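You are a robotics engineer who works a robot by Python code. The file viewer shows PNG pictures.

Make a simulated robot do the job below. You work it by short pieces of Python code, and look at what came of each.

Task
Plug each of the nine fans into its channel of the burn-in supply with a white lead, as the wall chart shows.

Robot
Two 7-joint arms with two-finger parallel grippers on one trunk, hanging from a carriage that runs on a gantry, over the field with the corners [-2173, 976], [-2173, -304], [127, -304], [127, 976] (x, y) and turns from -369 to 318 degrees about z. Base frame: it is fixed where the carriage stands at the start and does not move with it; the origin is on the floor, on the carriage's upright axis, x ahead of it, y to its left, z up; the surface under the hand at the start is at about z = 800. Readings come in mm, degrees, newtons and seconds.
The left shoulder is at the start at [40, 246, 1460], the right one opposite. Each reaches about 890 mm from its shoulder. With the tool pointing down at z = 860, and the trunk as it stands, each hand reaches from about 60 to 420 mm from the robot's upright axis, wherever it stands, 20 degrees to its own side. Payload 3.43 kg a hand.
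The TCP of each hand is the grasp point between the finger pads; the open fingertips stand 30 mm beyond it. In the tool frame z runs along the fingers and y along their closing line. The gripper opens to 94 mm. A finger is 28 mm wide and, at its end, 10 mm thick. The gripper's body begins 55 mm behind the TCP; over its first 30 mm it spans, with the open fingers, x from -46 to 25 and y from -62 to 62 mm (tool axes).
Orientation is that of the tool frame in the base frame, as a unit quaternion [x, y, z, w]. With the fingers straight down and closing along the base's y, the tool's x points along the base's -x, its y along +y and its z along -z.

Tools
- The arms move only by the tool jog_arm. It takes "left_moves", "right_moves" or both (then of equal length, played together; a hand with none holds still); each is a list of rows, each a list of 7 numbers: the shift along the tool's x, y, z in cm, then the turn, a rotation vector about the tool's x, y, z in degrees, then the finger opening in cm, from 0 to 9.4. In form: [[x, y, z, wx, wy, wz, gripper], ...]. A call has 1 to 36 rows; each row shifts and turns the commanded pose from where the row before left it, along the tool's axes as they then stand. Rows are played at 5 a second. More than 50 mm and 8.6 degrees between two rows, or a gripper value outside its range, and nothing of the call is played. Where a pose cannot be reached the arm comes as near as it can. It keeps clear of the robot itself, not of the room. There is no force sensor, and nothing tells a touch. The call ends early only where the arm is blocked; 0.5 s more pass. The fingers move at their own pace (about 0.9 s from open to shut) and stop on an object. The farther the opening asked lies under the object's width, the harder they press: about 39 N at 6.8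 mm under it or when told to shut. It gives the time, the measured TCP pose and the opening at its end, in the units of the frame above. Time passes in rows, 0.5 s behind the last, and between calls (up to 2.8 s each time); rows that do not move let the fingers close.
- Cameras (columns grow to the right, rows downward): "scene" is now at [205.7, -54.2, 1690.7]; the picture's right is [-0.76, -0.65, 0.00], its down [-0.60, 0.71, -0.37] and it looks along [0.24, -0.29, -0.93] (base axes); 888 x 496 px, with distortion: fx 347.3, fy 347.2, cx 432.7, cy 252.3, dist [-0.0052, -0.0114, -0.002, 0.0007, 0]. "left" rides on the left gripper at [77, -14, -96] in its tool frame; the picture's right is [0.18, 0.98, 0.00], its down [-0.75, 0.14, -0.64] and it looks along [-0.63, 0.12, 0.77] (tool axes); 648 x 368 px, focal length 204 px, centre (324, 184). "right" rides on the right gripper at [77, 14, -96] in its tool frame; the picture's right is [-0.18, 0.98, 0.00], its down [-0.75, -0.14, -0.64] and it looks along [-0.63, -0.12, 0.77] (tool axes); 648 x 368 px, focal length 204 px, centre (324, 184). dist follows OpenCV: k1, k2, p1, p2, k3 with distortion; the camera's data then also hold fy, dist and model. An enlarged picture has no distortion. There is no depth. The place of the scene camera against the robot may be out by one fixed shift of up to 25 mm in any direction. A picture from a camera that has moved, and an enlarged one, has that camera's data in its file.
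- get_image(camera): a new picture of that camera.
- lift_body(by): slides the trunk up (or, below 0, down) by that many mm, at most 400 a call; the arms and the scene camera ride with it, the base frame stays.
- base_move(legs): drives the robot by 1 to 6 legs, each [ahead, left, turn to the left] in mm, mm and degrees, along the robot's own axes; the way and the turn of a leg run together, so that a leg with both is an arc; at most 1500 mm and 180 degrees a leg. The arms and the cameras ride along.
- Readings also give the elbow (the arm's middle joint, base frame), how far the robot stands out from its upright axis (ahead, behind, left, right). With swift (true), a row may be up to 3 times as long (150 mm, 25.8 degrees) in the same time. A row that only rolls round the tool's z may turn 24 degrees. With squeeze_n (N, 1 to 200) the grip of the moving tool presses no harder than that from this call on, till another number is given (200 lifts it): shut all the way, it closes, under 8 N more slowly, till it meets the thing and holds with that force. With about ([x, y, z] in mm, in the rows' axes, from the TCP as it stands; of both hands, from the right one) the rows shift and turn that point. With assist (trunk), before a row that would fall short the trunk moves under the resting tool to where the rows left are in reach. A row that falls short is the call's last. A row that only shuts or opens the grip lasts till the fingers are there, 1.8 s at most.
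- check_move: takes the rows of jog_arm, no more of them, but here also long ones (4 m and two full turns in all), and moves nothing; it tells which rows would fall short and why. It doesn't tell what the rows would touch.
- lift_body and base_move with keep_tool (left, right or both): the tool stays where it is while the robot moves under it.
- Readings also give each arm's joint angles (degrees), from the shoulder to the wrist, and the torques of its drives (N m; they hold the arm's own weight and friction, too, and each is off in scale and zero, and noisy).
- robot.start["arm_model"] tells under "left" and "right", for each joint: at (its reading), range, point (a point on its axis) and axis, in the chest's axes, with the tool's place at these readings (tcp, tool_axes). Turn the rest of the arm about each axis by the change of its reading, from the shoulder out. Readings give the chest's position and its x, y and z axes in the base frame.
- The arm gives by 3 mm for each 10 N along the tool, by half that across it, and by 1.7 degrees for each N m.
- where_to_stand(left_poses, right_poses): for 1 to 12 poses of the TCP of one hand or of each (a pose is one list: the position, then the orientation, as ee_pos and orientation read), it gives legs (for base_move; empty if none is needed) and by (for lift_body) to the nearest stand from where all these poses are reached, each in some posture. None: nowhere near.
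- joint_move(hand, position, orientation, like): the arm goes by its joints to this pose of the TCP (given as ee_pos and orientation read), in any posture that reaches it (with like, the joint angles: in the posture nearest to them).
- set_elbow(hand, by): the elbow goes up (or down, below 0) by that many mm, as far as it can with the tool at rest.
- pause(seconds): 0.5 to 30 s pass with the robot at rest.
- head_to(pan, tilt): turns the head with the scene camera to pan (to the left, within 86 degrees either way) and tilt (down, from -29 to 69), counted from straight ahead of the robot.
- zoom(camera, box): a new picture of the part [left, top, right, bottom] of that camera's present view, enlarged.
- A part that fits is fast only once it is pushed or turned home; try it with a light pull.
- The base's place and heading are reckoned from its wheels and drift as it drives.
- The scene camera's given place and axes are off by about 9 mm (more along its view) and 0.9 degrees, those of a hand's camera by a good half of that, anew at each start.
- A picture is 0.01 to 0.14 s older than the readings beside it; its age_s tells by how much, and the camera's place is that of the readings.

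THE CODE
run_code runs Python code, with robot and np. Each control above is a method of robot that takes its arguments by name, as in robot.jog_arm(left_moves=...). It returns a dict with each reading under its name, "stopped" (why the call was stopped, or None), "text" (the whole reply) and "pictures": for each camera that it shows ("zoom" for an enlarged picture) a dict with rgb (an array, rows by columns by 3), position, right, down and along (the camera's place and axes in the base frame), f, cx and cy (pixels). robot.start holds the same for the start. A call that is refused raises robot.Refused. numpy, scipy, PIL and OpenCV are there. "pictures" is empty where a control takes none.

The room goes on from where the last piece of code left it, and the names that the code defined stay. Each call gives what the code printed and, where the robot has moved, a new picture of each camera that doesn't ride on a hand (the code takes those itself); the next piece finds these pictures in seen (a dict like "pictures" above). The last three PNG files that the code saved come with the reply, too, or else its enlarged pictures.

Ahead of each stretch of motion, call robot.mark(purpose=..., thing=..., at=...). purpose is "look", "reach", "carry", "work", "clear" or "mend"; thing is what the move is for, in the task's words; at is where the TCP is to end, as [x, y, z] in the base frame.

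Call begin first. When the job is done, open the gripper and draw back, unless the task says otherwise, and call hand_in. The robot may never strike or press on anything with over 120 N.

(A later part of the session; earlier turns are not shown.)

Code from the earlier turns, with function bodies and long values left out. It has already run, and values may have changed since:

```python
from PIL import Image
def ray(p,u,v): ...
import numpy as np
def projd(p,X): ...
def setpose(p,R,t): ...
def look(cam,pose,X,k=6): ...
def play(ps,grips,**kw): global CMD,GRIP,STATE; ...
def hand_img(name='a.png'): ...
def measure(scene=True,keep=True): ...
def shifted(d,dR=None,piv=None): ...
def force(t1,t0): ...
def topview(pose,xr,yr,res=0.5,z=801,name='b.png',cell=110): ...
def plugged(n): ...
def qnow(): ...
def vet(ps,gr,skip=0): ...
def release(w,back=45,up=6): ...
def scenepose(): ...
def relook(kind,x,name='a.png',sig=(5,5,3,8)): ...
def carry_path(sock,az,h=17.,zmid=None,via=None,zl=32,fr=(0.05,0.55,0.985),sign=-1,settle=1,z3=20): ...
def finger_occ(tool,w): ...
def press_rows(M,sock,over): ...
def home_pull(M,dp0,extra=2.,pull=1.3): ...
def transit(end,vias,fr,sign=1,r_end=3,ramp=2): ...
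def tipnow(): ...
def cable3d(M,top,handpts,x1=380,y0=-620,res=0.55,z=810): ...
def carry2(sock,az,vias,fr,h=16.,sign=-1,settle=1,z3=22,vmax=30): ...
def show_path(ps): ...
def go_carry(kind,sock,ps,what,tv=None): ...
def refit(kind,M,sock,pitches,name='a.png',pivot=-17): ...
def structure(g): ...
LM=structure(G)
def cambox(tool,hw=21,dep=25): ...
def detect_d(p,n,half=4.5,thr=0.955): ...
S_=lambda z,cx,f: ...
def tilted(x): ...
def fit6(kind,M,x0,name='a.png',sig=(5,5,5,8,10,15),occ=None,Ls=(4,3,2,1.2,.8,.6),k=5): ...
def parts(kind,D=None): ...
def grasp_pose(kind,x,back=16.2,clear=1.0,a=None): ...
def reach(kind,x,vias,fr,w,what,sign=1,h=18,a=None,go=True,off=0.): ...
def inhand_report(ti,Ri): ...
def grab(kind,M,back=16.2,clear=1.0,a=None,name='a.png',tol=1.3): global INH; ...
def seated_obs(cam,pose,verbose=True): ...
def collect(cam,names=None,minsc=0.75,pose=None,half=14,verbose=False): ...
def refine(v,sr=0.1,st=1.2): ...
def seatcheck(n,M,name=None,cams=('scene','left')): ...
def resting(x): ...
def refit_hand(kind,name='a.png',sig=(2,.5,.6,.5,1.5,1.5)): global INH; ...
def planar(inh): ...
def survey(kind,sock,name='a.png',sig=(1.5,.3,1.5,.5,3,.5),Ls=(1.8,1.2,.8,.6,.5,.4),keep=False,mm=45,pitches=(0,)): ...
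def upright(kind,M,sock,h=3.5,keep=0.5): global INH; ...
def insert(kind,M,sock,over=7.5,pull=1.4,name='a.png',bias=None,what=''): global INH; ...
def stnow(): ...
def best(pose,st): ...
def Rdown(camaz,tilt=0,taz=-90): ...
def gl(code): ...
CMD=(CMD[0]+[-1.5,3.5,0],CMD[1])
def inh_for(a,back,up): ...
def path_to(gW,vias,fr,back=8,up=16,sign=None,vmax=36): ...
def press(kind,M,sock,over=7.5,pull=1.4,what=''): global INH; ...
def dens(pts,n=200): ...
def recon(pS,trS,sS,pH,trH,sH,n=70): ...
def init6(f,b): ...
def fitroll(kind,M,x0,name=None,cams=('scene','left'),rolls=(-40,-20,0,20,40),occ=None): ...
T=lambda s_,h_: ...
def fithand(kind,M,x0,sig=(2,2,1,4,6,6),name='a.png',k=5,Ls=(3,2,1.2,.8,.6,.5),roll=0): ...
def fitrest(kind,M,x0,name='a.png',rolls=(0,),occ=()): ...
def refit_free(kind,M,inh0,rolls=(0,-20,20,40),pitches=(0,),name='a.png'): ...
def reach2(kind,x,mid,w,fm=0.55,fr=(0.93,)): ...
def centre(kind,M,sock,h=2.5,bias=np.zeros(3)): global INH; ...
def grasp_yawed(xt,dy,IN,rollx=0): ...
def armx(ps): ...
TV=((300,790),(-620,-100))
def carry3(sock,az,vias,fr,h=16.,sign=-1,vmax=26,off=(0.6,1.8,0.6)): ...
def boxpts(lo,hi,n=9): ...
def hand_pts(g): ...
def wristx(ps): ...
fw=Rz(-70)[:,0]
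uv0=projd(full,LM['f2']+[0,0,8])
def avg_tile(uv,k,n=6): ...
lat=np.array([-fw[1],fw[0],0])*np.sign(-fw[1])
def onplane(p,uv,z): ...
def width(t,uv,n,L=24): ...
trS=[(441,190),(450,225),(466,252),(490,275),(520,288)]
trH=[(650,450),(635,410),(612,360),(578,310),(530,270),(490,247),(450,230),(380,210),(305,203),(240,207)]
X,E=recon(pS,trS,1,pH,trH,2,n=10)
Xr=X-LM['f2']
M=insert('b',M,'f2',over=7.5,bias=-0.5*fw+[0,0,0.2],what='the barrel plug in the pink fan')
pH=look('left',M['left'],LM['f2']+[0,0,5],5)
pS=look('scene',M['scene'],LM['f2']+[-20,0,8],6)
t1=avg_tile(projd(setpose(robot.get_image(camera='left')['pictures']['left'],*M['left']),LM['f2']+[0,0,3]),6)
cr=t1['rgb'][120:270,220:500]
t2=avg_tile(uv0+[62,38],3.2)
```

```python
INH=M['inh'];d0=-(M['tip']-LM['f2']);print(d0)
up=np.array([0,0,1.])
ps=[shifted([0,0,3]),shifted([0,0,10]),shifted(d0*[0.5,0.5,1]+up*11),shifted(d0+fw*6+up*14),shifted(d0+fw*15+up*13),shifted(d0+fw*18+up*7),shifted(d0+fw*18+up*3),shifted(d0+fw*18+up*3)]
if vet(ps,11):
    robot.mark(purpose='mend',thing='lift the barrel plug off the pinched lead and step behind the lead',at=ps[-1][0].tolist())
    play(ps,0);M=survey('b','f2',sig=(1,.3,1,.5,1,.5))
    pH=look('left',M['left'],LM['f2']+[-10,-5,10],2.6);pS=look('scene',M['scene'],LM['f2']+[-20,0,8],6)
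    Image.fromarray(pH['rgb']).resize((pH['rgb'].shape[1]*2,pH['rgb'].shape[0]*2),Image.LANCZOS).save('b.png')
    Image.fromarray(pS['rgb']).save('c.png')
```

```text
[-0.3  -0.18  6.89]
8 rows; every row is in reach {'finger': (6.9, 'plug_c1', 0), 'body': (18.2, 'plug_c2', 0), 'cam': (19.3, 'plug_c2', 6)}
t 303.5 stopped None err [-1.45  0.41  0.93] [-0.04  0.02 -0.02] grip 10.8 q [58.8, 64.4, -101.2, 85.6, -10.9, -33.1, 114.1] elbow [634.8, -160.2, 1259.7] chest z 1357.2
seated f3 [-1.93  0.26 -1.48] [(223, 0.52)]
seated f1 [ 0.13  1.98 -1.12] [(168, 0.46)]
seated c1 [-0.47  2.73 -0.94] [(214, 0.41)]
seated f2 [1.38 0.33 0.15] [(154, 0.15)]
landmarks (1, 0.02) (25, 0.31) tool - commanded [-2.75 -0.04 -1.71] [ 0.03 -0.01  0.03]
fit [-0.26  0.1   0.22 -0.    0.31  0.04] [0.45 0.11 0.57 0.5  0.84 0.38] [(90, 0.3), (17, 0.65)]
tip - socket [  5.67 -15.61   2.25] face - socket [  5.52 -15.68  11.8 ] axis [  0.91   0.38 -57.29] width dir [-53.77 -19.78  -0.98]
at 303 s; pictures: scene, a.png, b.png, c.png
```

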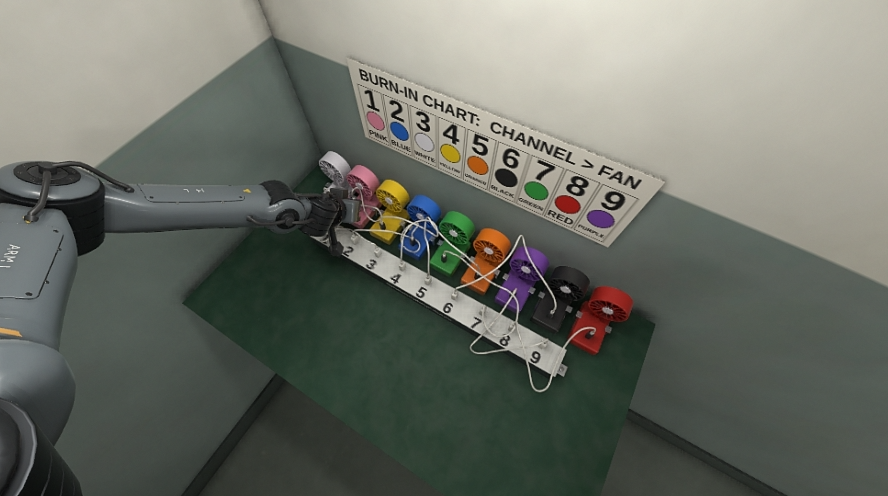

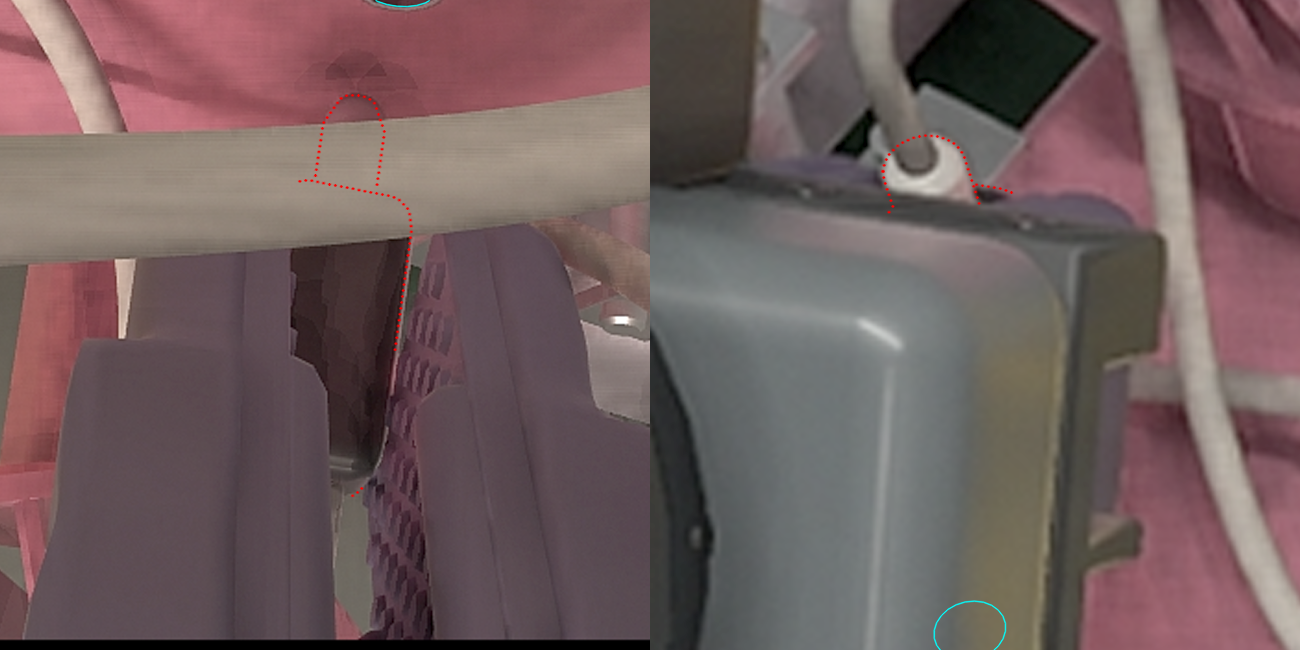

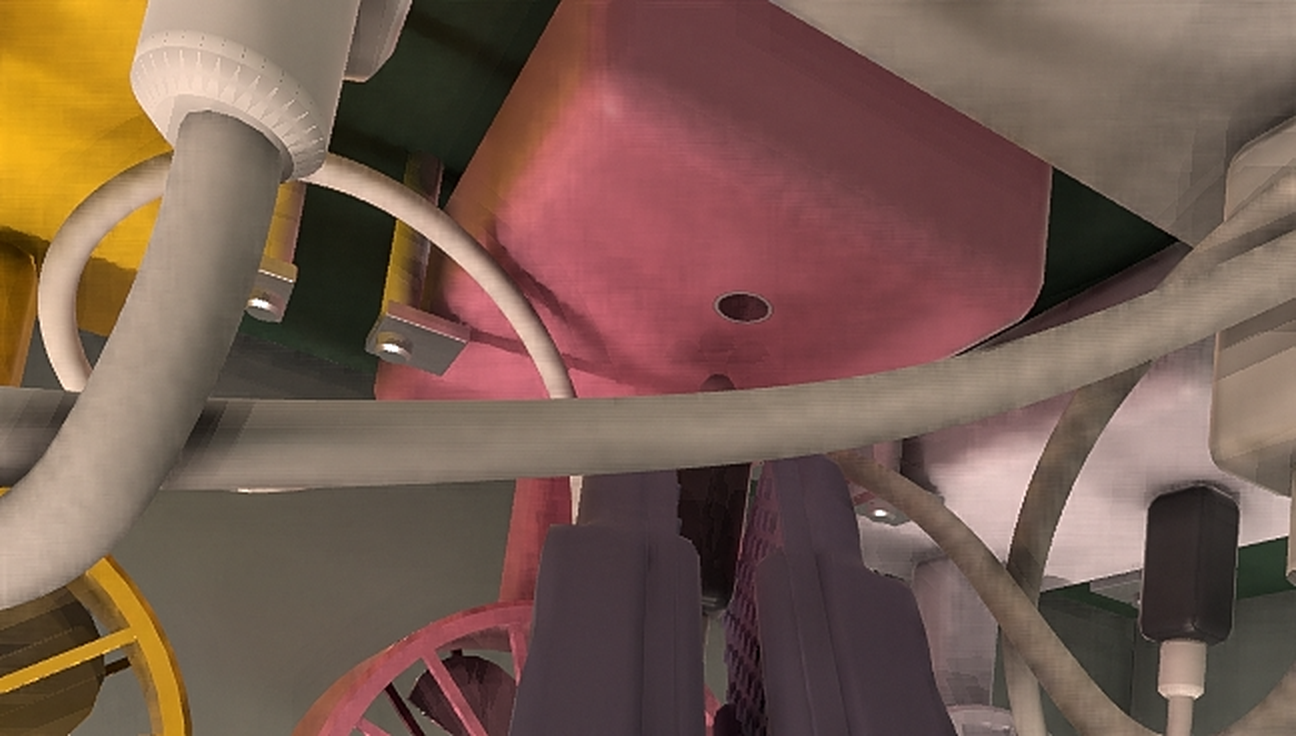

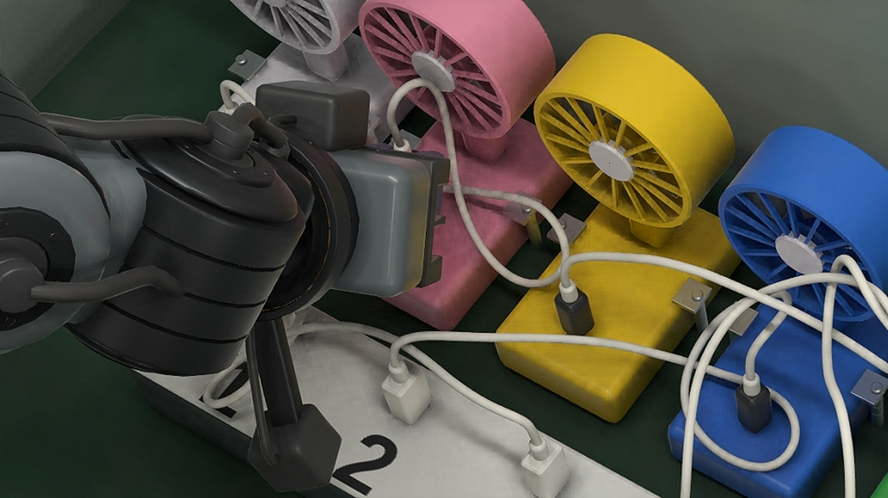

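```python
INH=M['inh'];d0=-(M['tip']-LM['f2'])
ps=[shifted(d0+fw*s+up*z) for s,z in [(11,7),(2,19),(-6,35),(-9,50),(-8,58),(-8,58)]]
if vet(ps,11):
    robot.mark(purpose='mend',thing='lift the barrel plug so that the hooked lead slips off its pin',at=ps[-1][0].tolist())
    play(ps,0);M=survey('b','f2',sig=(1,.3,1,.5,1,.5))
    pH=look('left',M['left'],LM['f2']+[-10,15,30],1.6);pS=look('scene',M['scene'],LM['f2']+[-20,0,8],6)
    Image.fromarray(pH['rgb']).resize((pH['rgb'].shape[1]*2,pH['rgb'].shape[0]*2),Image.LANCZOS).save('b.png')
    Image.fromarray(pS['rgb']).save('c.png')
```

```text
6 rows; every row is in reach {'finger': (16.2, 'head2', 0), 'body': (29.8, 'plug_c1', 0), 'cam': (26.6, 'plug_c2', 0)}
t 304.9 stopped None err [-2.85  0.38  0.38] [0.04 0.02 0.16] grip 10.8 q [61.4, 72.4, -97.7, 98.4, -17.7, -37.8, 115.4] elbow [658.6, -126.8, 1292.7] chest z 1357.2
seated f2 [-2.55  1.46 -0.05] [(173, 0.06)]
landmarks (1, 0.01) (26, 0.43) tool - commanded [-3.77  0.13 -0.88] [0.02 0.04 0.11]
fit [ 0.2  -0.1  -0.09 -0.05 -0.67 -0.11] [0.27 0.1  0.56 0.49 0.68 0.3 ] [(90, 0.83), (18, 0.33)]
tip - socket [-3.67  7.85 58.6 ] face - socket [-3.8   7.68 68.15] axis [  0.73   1.04 -57.29] width dir [-53.72 -19.9   -1.05]
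at 305 s; pictures: scene, a.png, b.png, c.png
```

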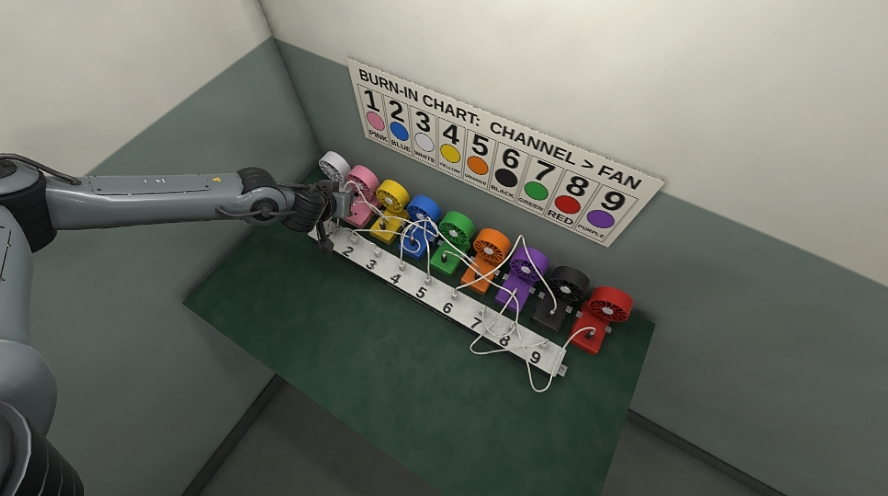

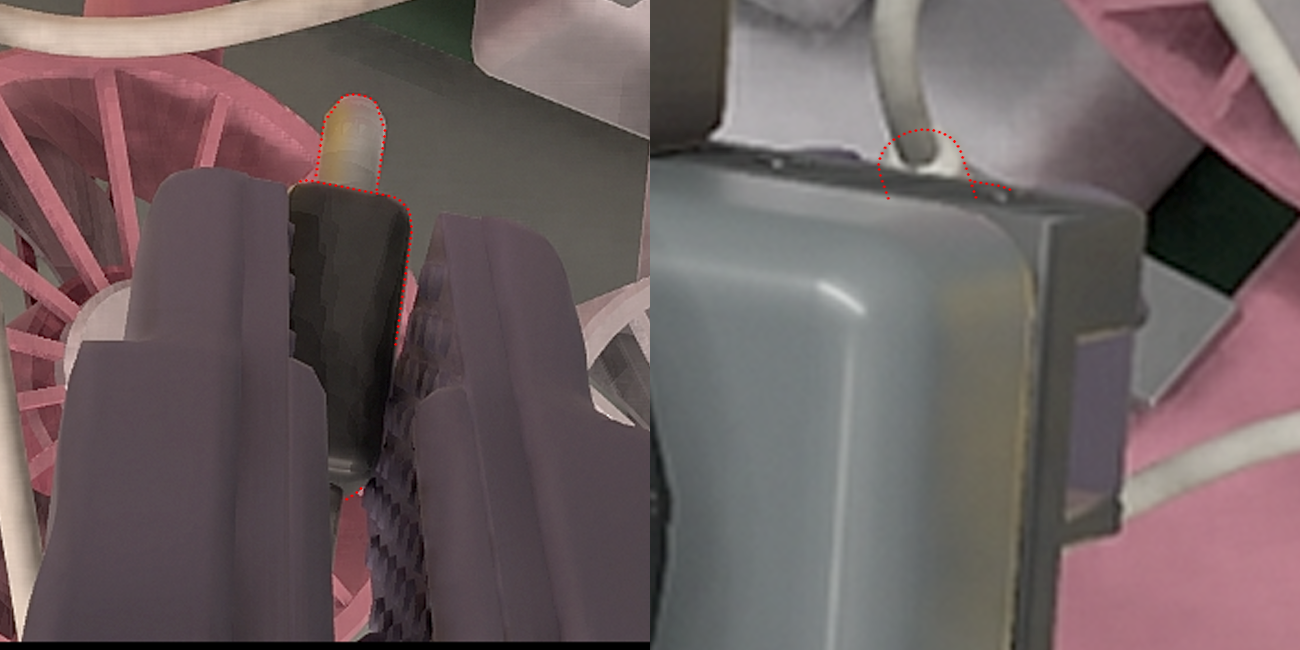

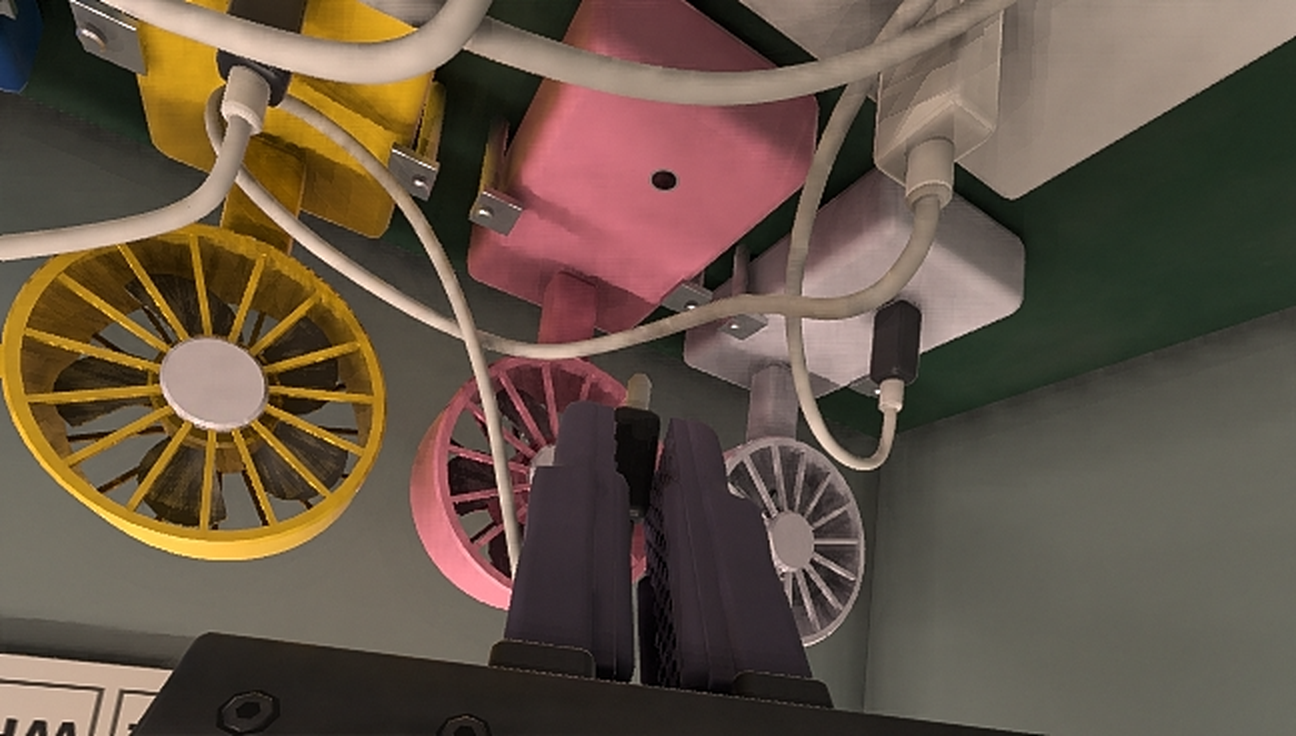

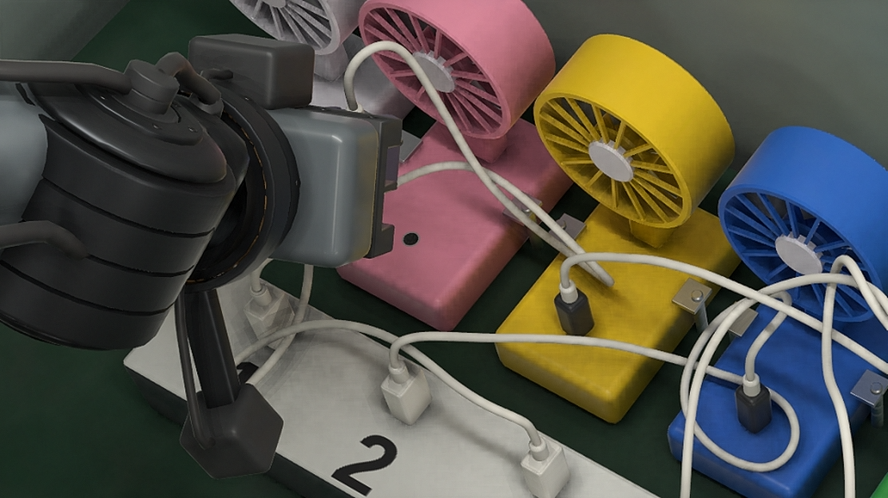

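```python
trS=[(399,182),(420,172),(445,166),(470,168),(495,178),(525,200),(555,228),(585,258),(605,280)]
trH=[(932,200),(918,250),(890,290),(840,306),(780,305),(720,311),(660,330),(600,346),(550,350),(500,342),(440,322),(380,290),(320,250),(260,198),(222,150),(214,110)]
X,E=recon(pS,trS,1,pH,trH,2,n=18);Xr=X-LM['f2'];print(np.c_[Xr,Xr@lat,Xr@fw,E].round(1))
XA=X
trS=[(352,105),(352,70),(375,48),(405,52),(430,90),(455,135),(485,180),(520,215),(560,247),(600,278)]
trH=[(520,600),(508,510),(497,430),(478,355),(452,285),(418,220),(378,168),(335,130),(285,102)]
X,E=recon(pS,trS[4:],1,pH,trH,2,n=12);Xr=X-LM['f2'];print(np.c_[Xr,Xr@lat,Xr@fw,E].round(1))
for uv in [(890,290),(840,306),(780,305),(720,311),(660,330)]:
    o,d_=ray(pH,uv[0]/2,uv[1]/2);print(uv,[(o+d_*((LM['f2'][1]+dy-o[1])/d_[1])-LM['f2']).round().tolist() for dy in (70,60,50,40,30,20)])
```

```text
[[ -7.8   1.3  48.9  -6.9  -3.9   0. ]
 [ -9.9  -4.8  47.9 -10.9   1.1   0.2]
 [-13.1 -10.   47.7 -15.7   5.    0.1]
 [-17.5 -14.3  48.2 -21.3   7.5   0.2]
 [-22.6 -17.8  48.1 -27.3   9.    0.2]
 [-28.4 -20.2  47.8 -33.6   9.3   0. ]
 [-35.  -21.2  47.9 -40.1   8.    0.1]
 [-42.  -21.1  48.3 -46.7   5.4   0.1]
 [-48.9 -20.4  48.3 -52.9   2.4   0.2]
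 [-55.5 -19.3  47.7 -58.7  -0.8   0. ]
 [-62.  -18.   47.  -64.4  -4.3   0.2]
 [-68.3 -16.6  46.  -69.8  -7.7   0.2]
 [-74.3 -15.4  44.5 -75.1 -10.9   0. ]
 [-80.  -14.4  42.6 -80.1 -13.9   0.1]
 [-85.5 -13.5  40.2 -85.  -16.5   0.1]
 [-90.7 -12.8  37.2 -89.6 -18.9   0. ]
 [-95.1 -12.8  32.6 -93.7 -20.5   0.1]
 [-98.  -14.   24.8 -96.8 -20.3   0.4]]
[[-20.6 -19.   95.7 -25.8  10.8   0.4]
 [-23.9 -18.7  85.3 -28.9   9.3   0. ]
 [-27.4 -18.1  74.8 -32.    7.7   0.2]
 [-31.4 -17.7  64.4 -35.5   5.9   0.1]
 [-36.1 -17.3  54.9 -39.9   3.9   0. ]
 [-41.3 -17.7  45.4 -44.9   2.5   0.1]
 [-46.8 -19.1  35.8 -50.5   1.9   0.1]
 [-53.  -20.8  27.  -56.9   1.4   0. ]
 [-59.9 -22.3  19.3 -63.9   0.5   0. ]
 [-67.9 -23.2  13.4 -71.7  -1.4   0. ]
 [-77.4 -22.8  10.2 -80.5  -5.1   0.2]
 [-87.9 -21.3   9.1 -89.8 -10.1   1.4]]
(890, 290) [[6.0, 70.0, 64.0], [18.0, 60.0, 54.0], [29.0, 50.0, 44.0], [40.0, 40.0, 35.0], [52.0, 30.0, 25.0], [63.0, 20.0, 15.0]]
(840, 306) [[-4.0, 70.0, 71.0], [6.0, 60.0, 62.0], [16.0, 50.0, 53.0], [25.0, 40.0, 45.0], [35.0, 30.0, 36.0], [45.0, 20.0, 27.0]]
(780, 305) [[-15.0, 70.0, 75.0], [-7.0, 60.0, 67.0], [1.0, 50.0, 59.0], [9.0, 40.0, 51.0], [17.0, 30.0, 43.0], [26.0, 20.0, 35.0]]
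(720, 311) [[-25.0, 70.0, 80.0], [-18.0, 60.0, 73.0], [-12.0, 50.0, 65.0], [-5.0, 40.0, 58.0], [2.0, 30.0, 50.0], [8.0, 20.0, 43.0]]
(660, 330) [[-34.0, 70.0, 86.0], [-28.0, 60.0, 79.0], [-23.0, 50.0, 73.0], [-17.0, 40.0, 66.0], [-12.0, 30.0, 60.0], [-7.0, 20.0, 53.0]]
at 305 s; pictures: none, as the robot has not moved
```

```python
INH=M['inh'];d0=-(M['tip']-LM['f2'])
ps=[shifted(d0+lat*l+fw*s+up*z) for l,s,z in [(3,-2,59),(8,9,55),(9,12,43),(9,12,28),(7,9,16),(2.5,3,8),(0,0,5.2),(0,0,5.2)]]
if vet(ps,11):
    robot.mark(purpose='carry',thing='the barrel plug of channel 1 to the pink fan, clear of its lead',at=ps[-1][0].tolist())
    play(ps,0);M=survey('b','f2',sig=(1,.3,1,.5,1,.5))
    pH=look('left',M['left'],LM['f2']+[-10,5,10],2.3);pS=look('scene',M['scene'],LM['f2']+[-20,0,8],6)
    Image.fromarray(pH['rgb']).resize((pH['rgb'].shape[1]*2,pH['rgb'].shape[0]*2),Image.LANCZOS).save('b.png')
    Image.fromarray(pS['rgb']).save('c.png')
```

```text
8 rows; every row is in reach {'finger': (14.2, 'plug_c1', 6), 'body': (27.4, 'plug_c2', 6), 'cam': (31.8, 'plug_c2', 6)}
t 306.9 stopped None err [-1.32 -0.37  0.68] [0.04 0.02 0.16] grip 10.8 q [57.6, 66.2, -101.0, 88.8, -9.7, -34.8, 113.6] elbow [643.8, -150.4, 1266.6] chest z 1360.2
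seated f3 [-1.47 -0.19 -2.08] [(206, 0.54)]
seated f1 [ 1.69  2.4  -1.35] [(164, 0.38)]
seated c2 [0.49 1.6  2.32] [(175, 0.67)]
seated c1 [1.33 2.44 0.24] [(199, 0.52)]
seated f2 [-0.51  1.87  0.21] [(151, 0.11)]
landmarks (2, 0.29) (25, 0.42) tool - commanded [-2.37 -1.18 -2.13] [0.04 0.08 0.07]
fit [-0.35  0.08  0.43 -0.01  0.17  0.08] [0.3  0.14 0.56 0.5  0.77 0.38] [(89, 0.26), (17, 0.53)]
tip - socket [ 1.12 -0.98  4.3 ] face - socket [ 1.01 -1.13 13.85] axis [  0.68   0.87 -57.29] width dir [-53.73 -19.88  -0.94]
at 307 s; pictures: scene, a.png, b.png, c.png
```

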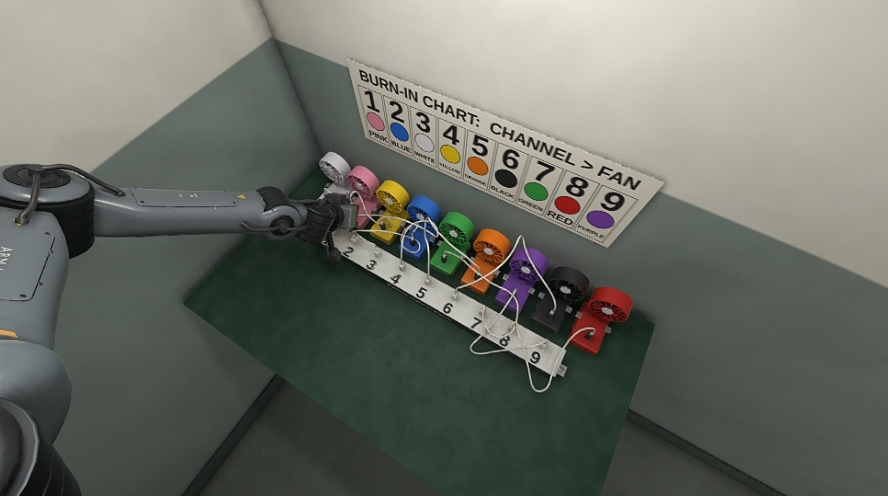

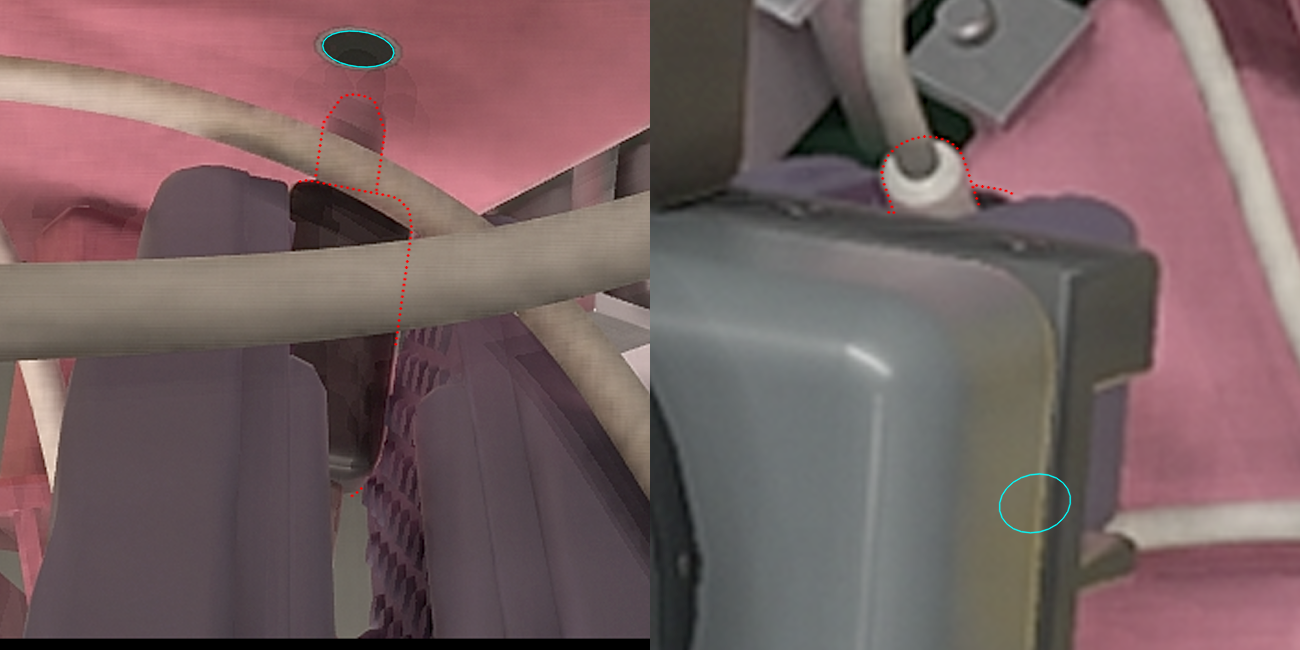

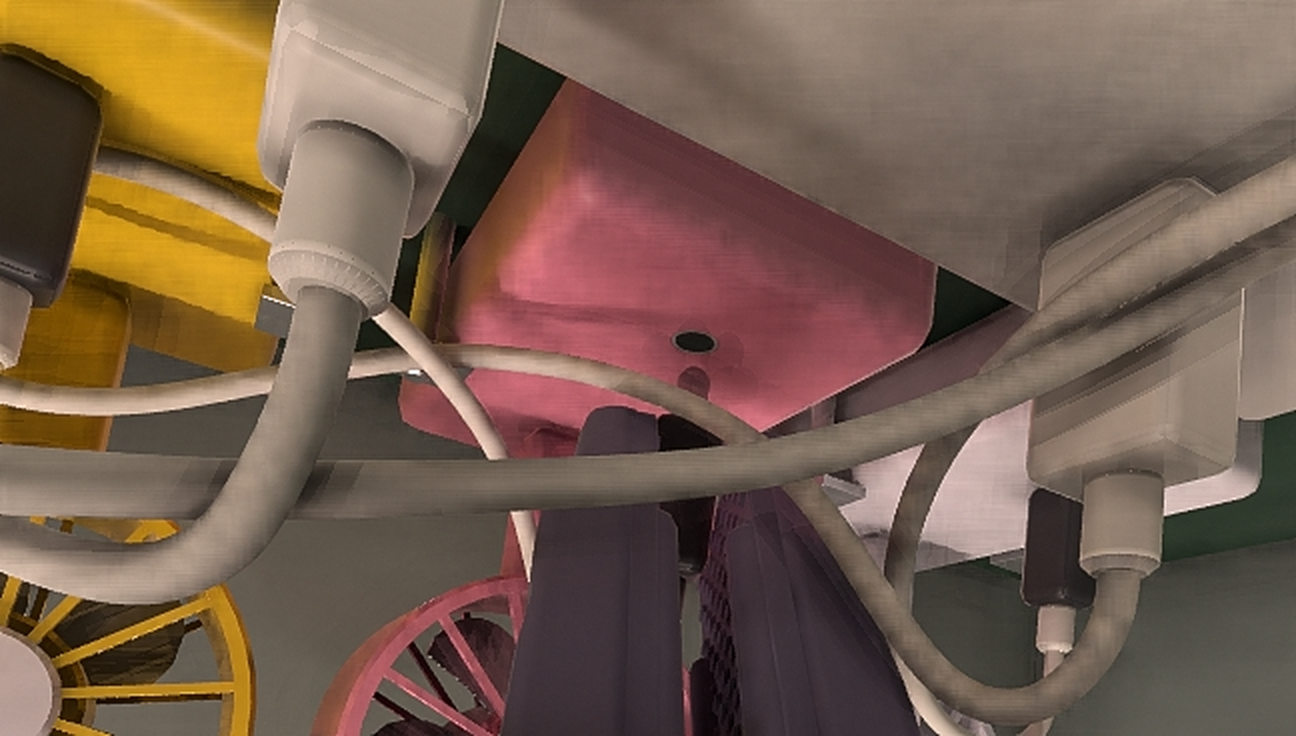

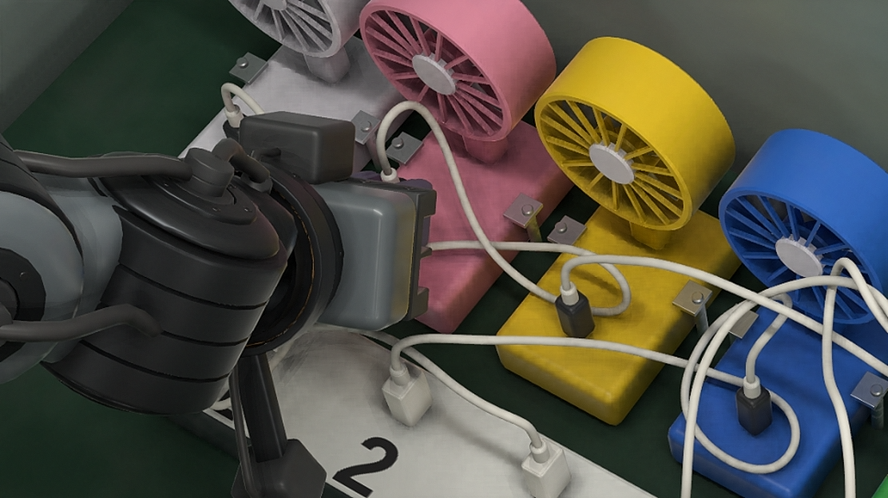

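```python
trS=[(428,248),(450,245),(475,245),(505,246),(540,247),(570,250)]
trH=[(850,550),(800,490),(740,435),(690,405),(640,386),(580,368),(520,358),(460,354),(400,358),(340,368),(260,383),(160,400),(80,403),(10,390)]
X,E=recon(pS,trS,1,pH,trH,2,n=14);Xr=X-LM['f2'];print(np.c_[Xr@lat,Xr@fw,Xr[:,2],E].round(1))
for uv in [(640,386),(690,405),(740,435),(800,490)]:
    o,d_=ray(pH,uv[0]/2,uv[1]/2)
    Y=[o+d_*(((LM['f2']-o)@fw+s)/(d_@fw))-LM['f2'] for s in (-8,-12,-16,-20,-24)];print(uv,[np.round([y@lat,y@fw,y[2]],1).tolist() for y in Y])
print('socket seen',onplane(pH,(694/2,342/2),LM['f2'][2])-LM['f2'])
```

```text
[[-13.6 -10.5  13.2   0.1]
 [-17.2  -7.6  11.5   0. ]
 [-21.3  -5.6  10.5   0. ]
 [-25.8  -4.4  10.2   0.2]
 [-30.5  -3.6  10.2   0.1]
 [-35.5  -3.2  10.8   0.1]
 [-40.7  -3.4  12.1   0.2]
 [-46.2  -4.   14.2   0.1]
 [-51.8  -4.9  16.8   0. ]
 [-57.4  -6.   19.7   0. ]
 [-63.2  -7.3  22.9   0.1]
 [-68.8  -8.6  25.8   0. ]
 [-74.3  -9.8  28.4   0. ]
 [-79.6 -10.8  30.1   0.2]]
(640, 386) [[-8.3, -8.0, 12.7], [-8.6, -12.0, 14.6], [-8.9, -16.0, 16.4], [-9.1, -20.0, 18.3], [-9.4, -24.0, 20.1]]
(690, 405) [[-0.4, -8.0, 14.3], [-0.9, -12.0, 16.1], [-1.4, -16.0, 17.9], [-1.9, -20.0, 19.7], [-2.4, -24.0, 21.5]]
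(740, 435) [[7.8, -8.0, 17.6], [7.0, -12.0, 19.3], [6.3, -16.0, 21.0], [5.5, -20.0, 22.7], [4.8, -24.0, 24.4]]
(800, 490) [[18.0, -8.0, 24.6], [16.9, -12.0, 26.1], [15.9, -16.0, 27.6], [14.8, -20.0, 29.1], [13.8, -24.0, 30.6]]
socket seen [-0.09  0.01  0.  ]
at 307 s; pictures: none, as the robot has not moved
```

```python
M=insert('b',M,'f2',over=7.5,bias=-0.3*fw+[0,0,0.2],what='the barrel plug in the pink fan')
pH=look('left',M['left'],LM['f2']+[0,0,5],5);pS=look('scene',M['scene'],LM['f2']+[-20,0,8],6)
Image.fromarray((np.clip(pH['rgb']/175,0,1)**0.85*255).astype(np.uint8)).resize((1296,736),Image.LANCZOS).save('b.png');Image.fromarray(pS['rgb']).save('c.png')
```

```text
t 309.0 stopped None err [-1.   -1.33 -1.67] [0.28 0.11 0.06] grip 10.8 q [56.1, 64.9, -100.8, 86.9, -8.5, -34.2, 113.2] elbow [641.1, -153.9, 1259.7] chest z 1359.9
force [0.48 0.35 5.73]
seated f3 [-1.29  0.03 -1.72] [(199, 0.53)]
seated f1 [0.87 1.49 0.06] [(164, 0.26)]
seated c2 [0.32 1.49 0.78] [(242, 0.55)]
seated c1 [ 0.57  1.82 -0.57] [(190, 0.52)]
seated f2 [1.09 0.77 0.11] [(147, 0.34)]
landmarks (2, 0.07) (25, 0.39) tool - commanded [-2.38 -0.84 -2.71] [0.22 0.13 0.07]
fit [ 0.33  0.03 -0.09 -0.02 -0.27  0.06] [0.28 0.11 0.57 0.49 1.17 0.41] [(52, 0.81), (18, 0.83)]
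tip - socket [-0.18  0.75 -8.95] face - socket [-0.26  0.53  0.6 ] axis [  0.47   1.28 -57.28] width dir [-53.73 -19.89  -0.89]
give [-0.01  0.34 -0.58]
at 309 s; pictures: scene, a.png, b.png, c.png
```

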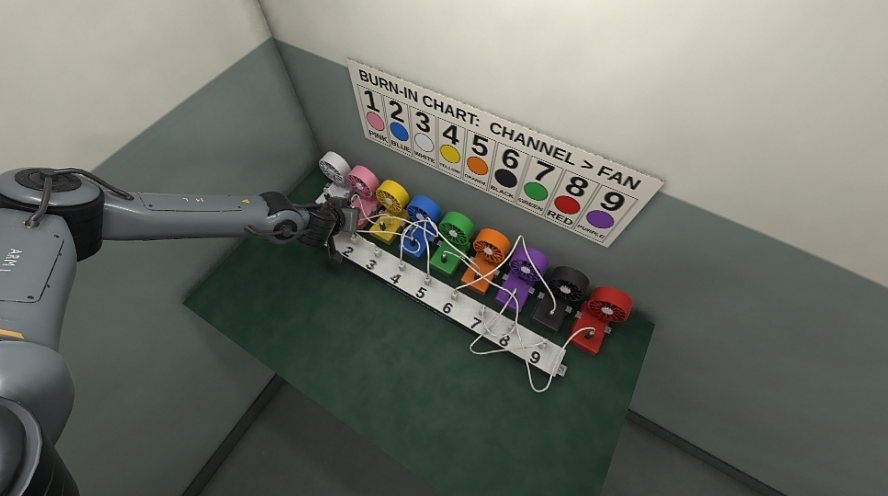

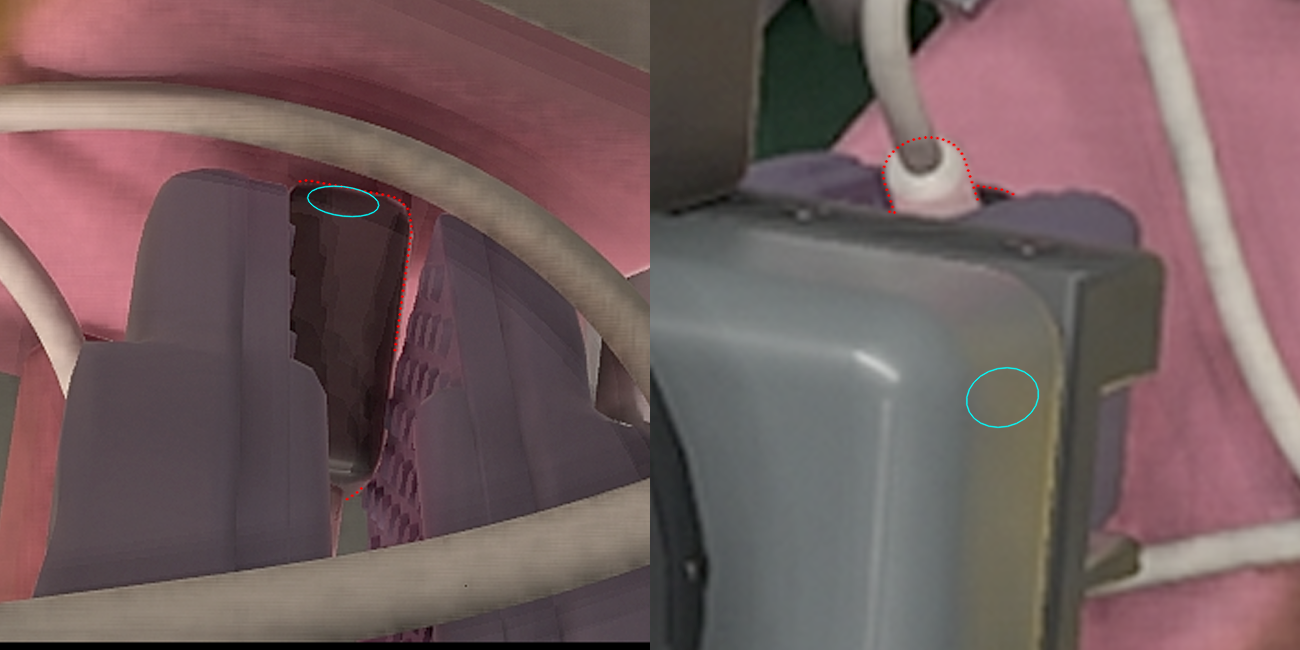

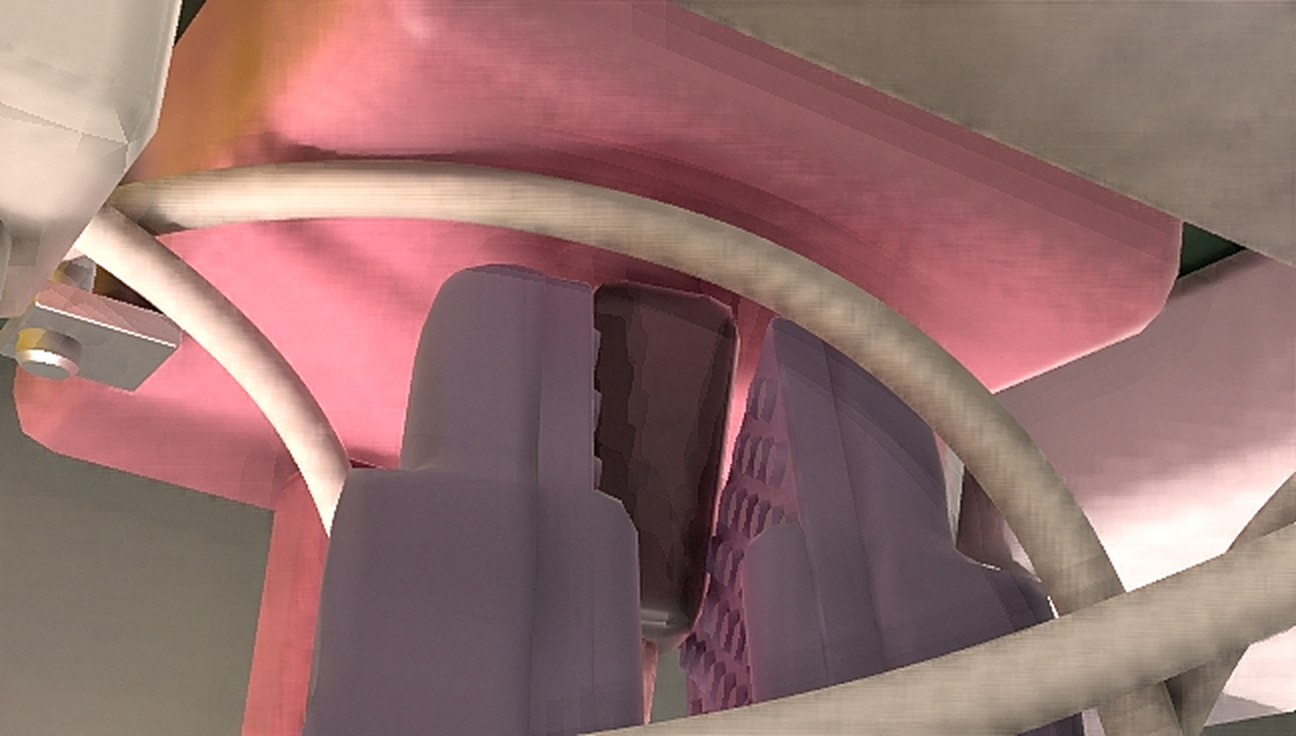

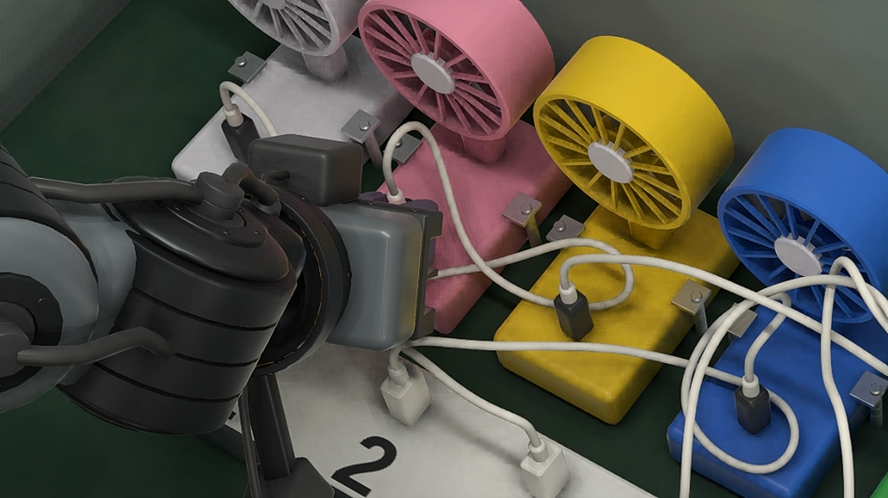

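```python
t1=avg_tile(projd(setpose(robot.get_image(camera='left')['pictures']['left'],*M['left']),LM['f2']+[0,0,2]),6)
uv=projd(t1,LM['f2']+[0,0,2]);u,v=np.round(uv).astype(int);cr=t1['rgb'][max(0,v-70):v+70,max(0,u-110):u+110]
Image.fromarray((np.clip(cr/120,0,1)**0.7*255).astype(np.uint8)).resize((1100,700),Image.LANCZOS).save('a.png')
for back,upz in((95,22),(120,45)):
    end=(CMD[0]-CMD[1][:,2]*back+[0,0,upz],CMD[1])
    ps=[CMD]+[(CMD[0]+(end[0]-CMD[0])*f,CMD[1]) for f in(0.12,0.38,0.68,0.9,1)]
    vet(ps,19);print(end[0]+end[1]@[0,0,30])
```

```text
6 rows; every row is in reach {'finger': (4.7, 'plug_c1', 0), 'body': (15.2, 'plug_c2', 0), 'cam': (22.6, 'supply', 0)}
[ 564.76 -466.02  934.01]
6 rows; every row is in reach {'finger': (4.7, 'plug_c1', 0), 'body': (15.2, 'plug_c2', 0), 'cam': (22.6, 'supply', 0)}
[ 559.01 -450.24  975.52]
at 309 s; pictures: scene, a.png
```

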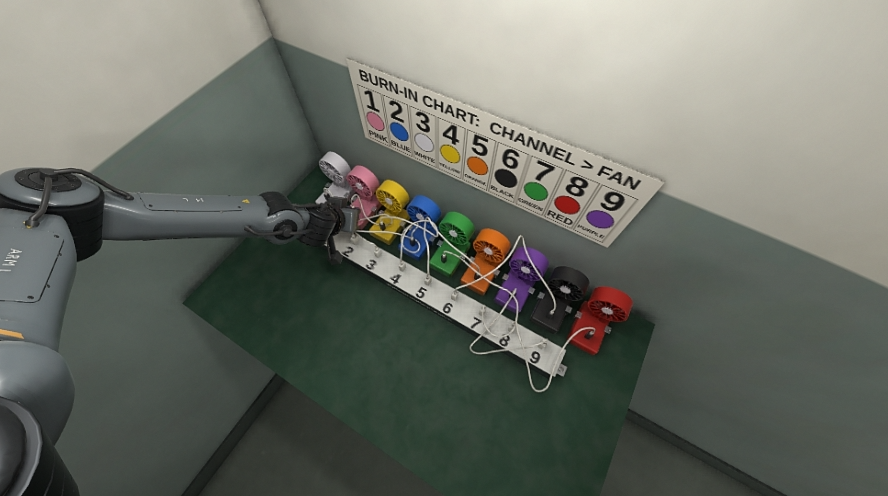

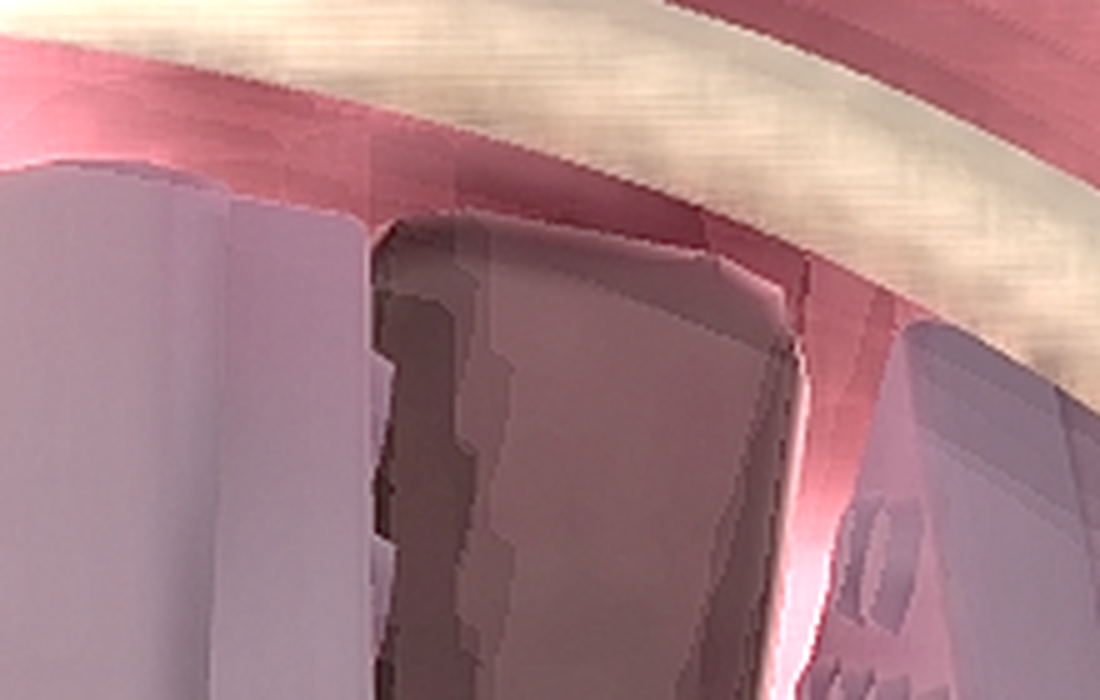

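```python
release(19,back=95,up=22);plugged('f2')
M=measure(keep=False)
ims=[]
for n in('f1','f2','f3','f4','c1','c2'):
    try: ims.append(seatcheck(n,M,cams=('left',)))
    except Exception as ex: print(n,'not in view')
while len(ims)%3: ims.append(ims[0]*0)
Image.fromarray(np.vstack([np.hstack(ims[i:i+3]) for i in range(0,len(ims),3)])).save('a.png')
hand_img('b.png');topview(M['scene'],*TV,0.55,name='c.png',z=810);None
```

```text
t 310.7 stopped None err [-4.06 -0.22  0.78] [0.04 0.02 0.16] grip 18.7 q [58.9, 80.1, -95.8, 112.1, -17.9, -44.0, 115.9] elbow [671.0, -85.2, 1309.9] chest z 1360.2
seated c1 [0.92 1.41 0.07] [(203, 0.12)]
landmarks (0, 0) (25, 0.4) tool - commanded [-3.19 -0.67  0.87] [0.04 0.01 0.09]
seat f1 [ 0.16  0.12  3.52  0.28  0.1  -0.09] sd z 0.26 [(120, 0.55)]
seat f2 [ 0.48  0.21  2.25 -0.24  0.94  1.53] sd z 0.29 [(140, 0.54)]
seat f3 [ 0.39  0.    2.48  0.25  1.91 -0.54] sd z 0.25 [(175, 0.23)]
f4 not in view
seat c1 [ 0.26  0.13  2.11 -1.62  2.04  2.81] sd z 0.3 [(213, 0.27)]
c2 not in view
at 311 s; pictures: scene, a.png, b.png, c.png
```

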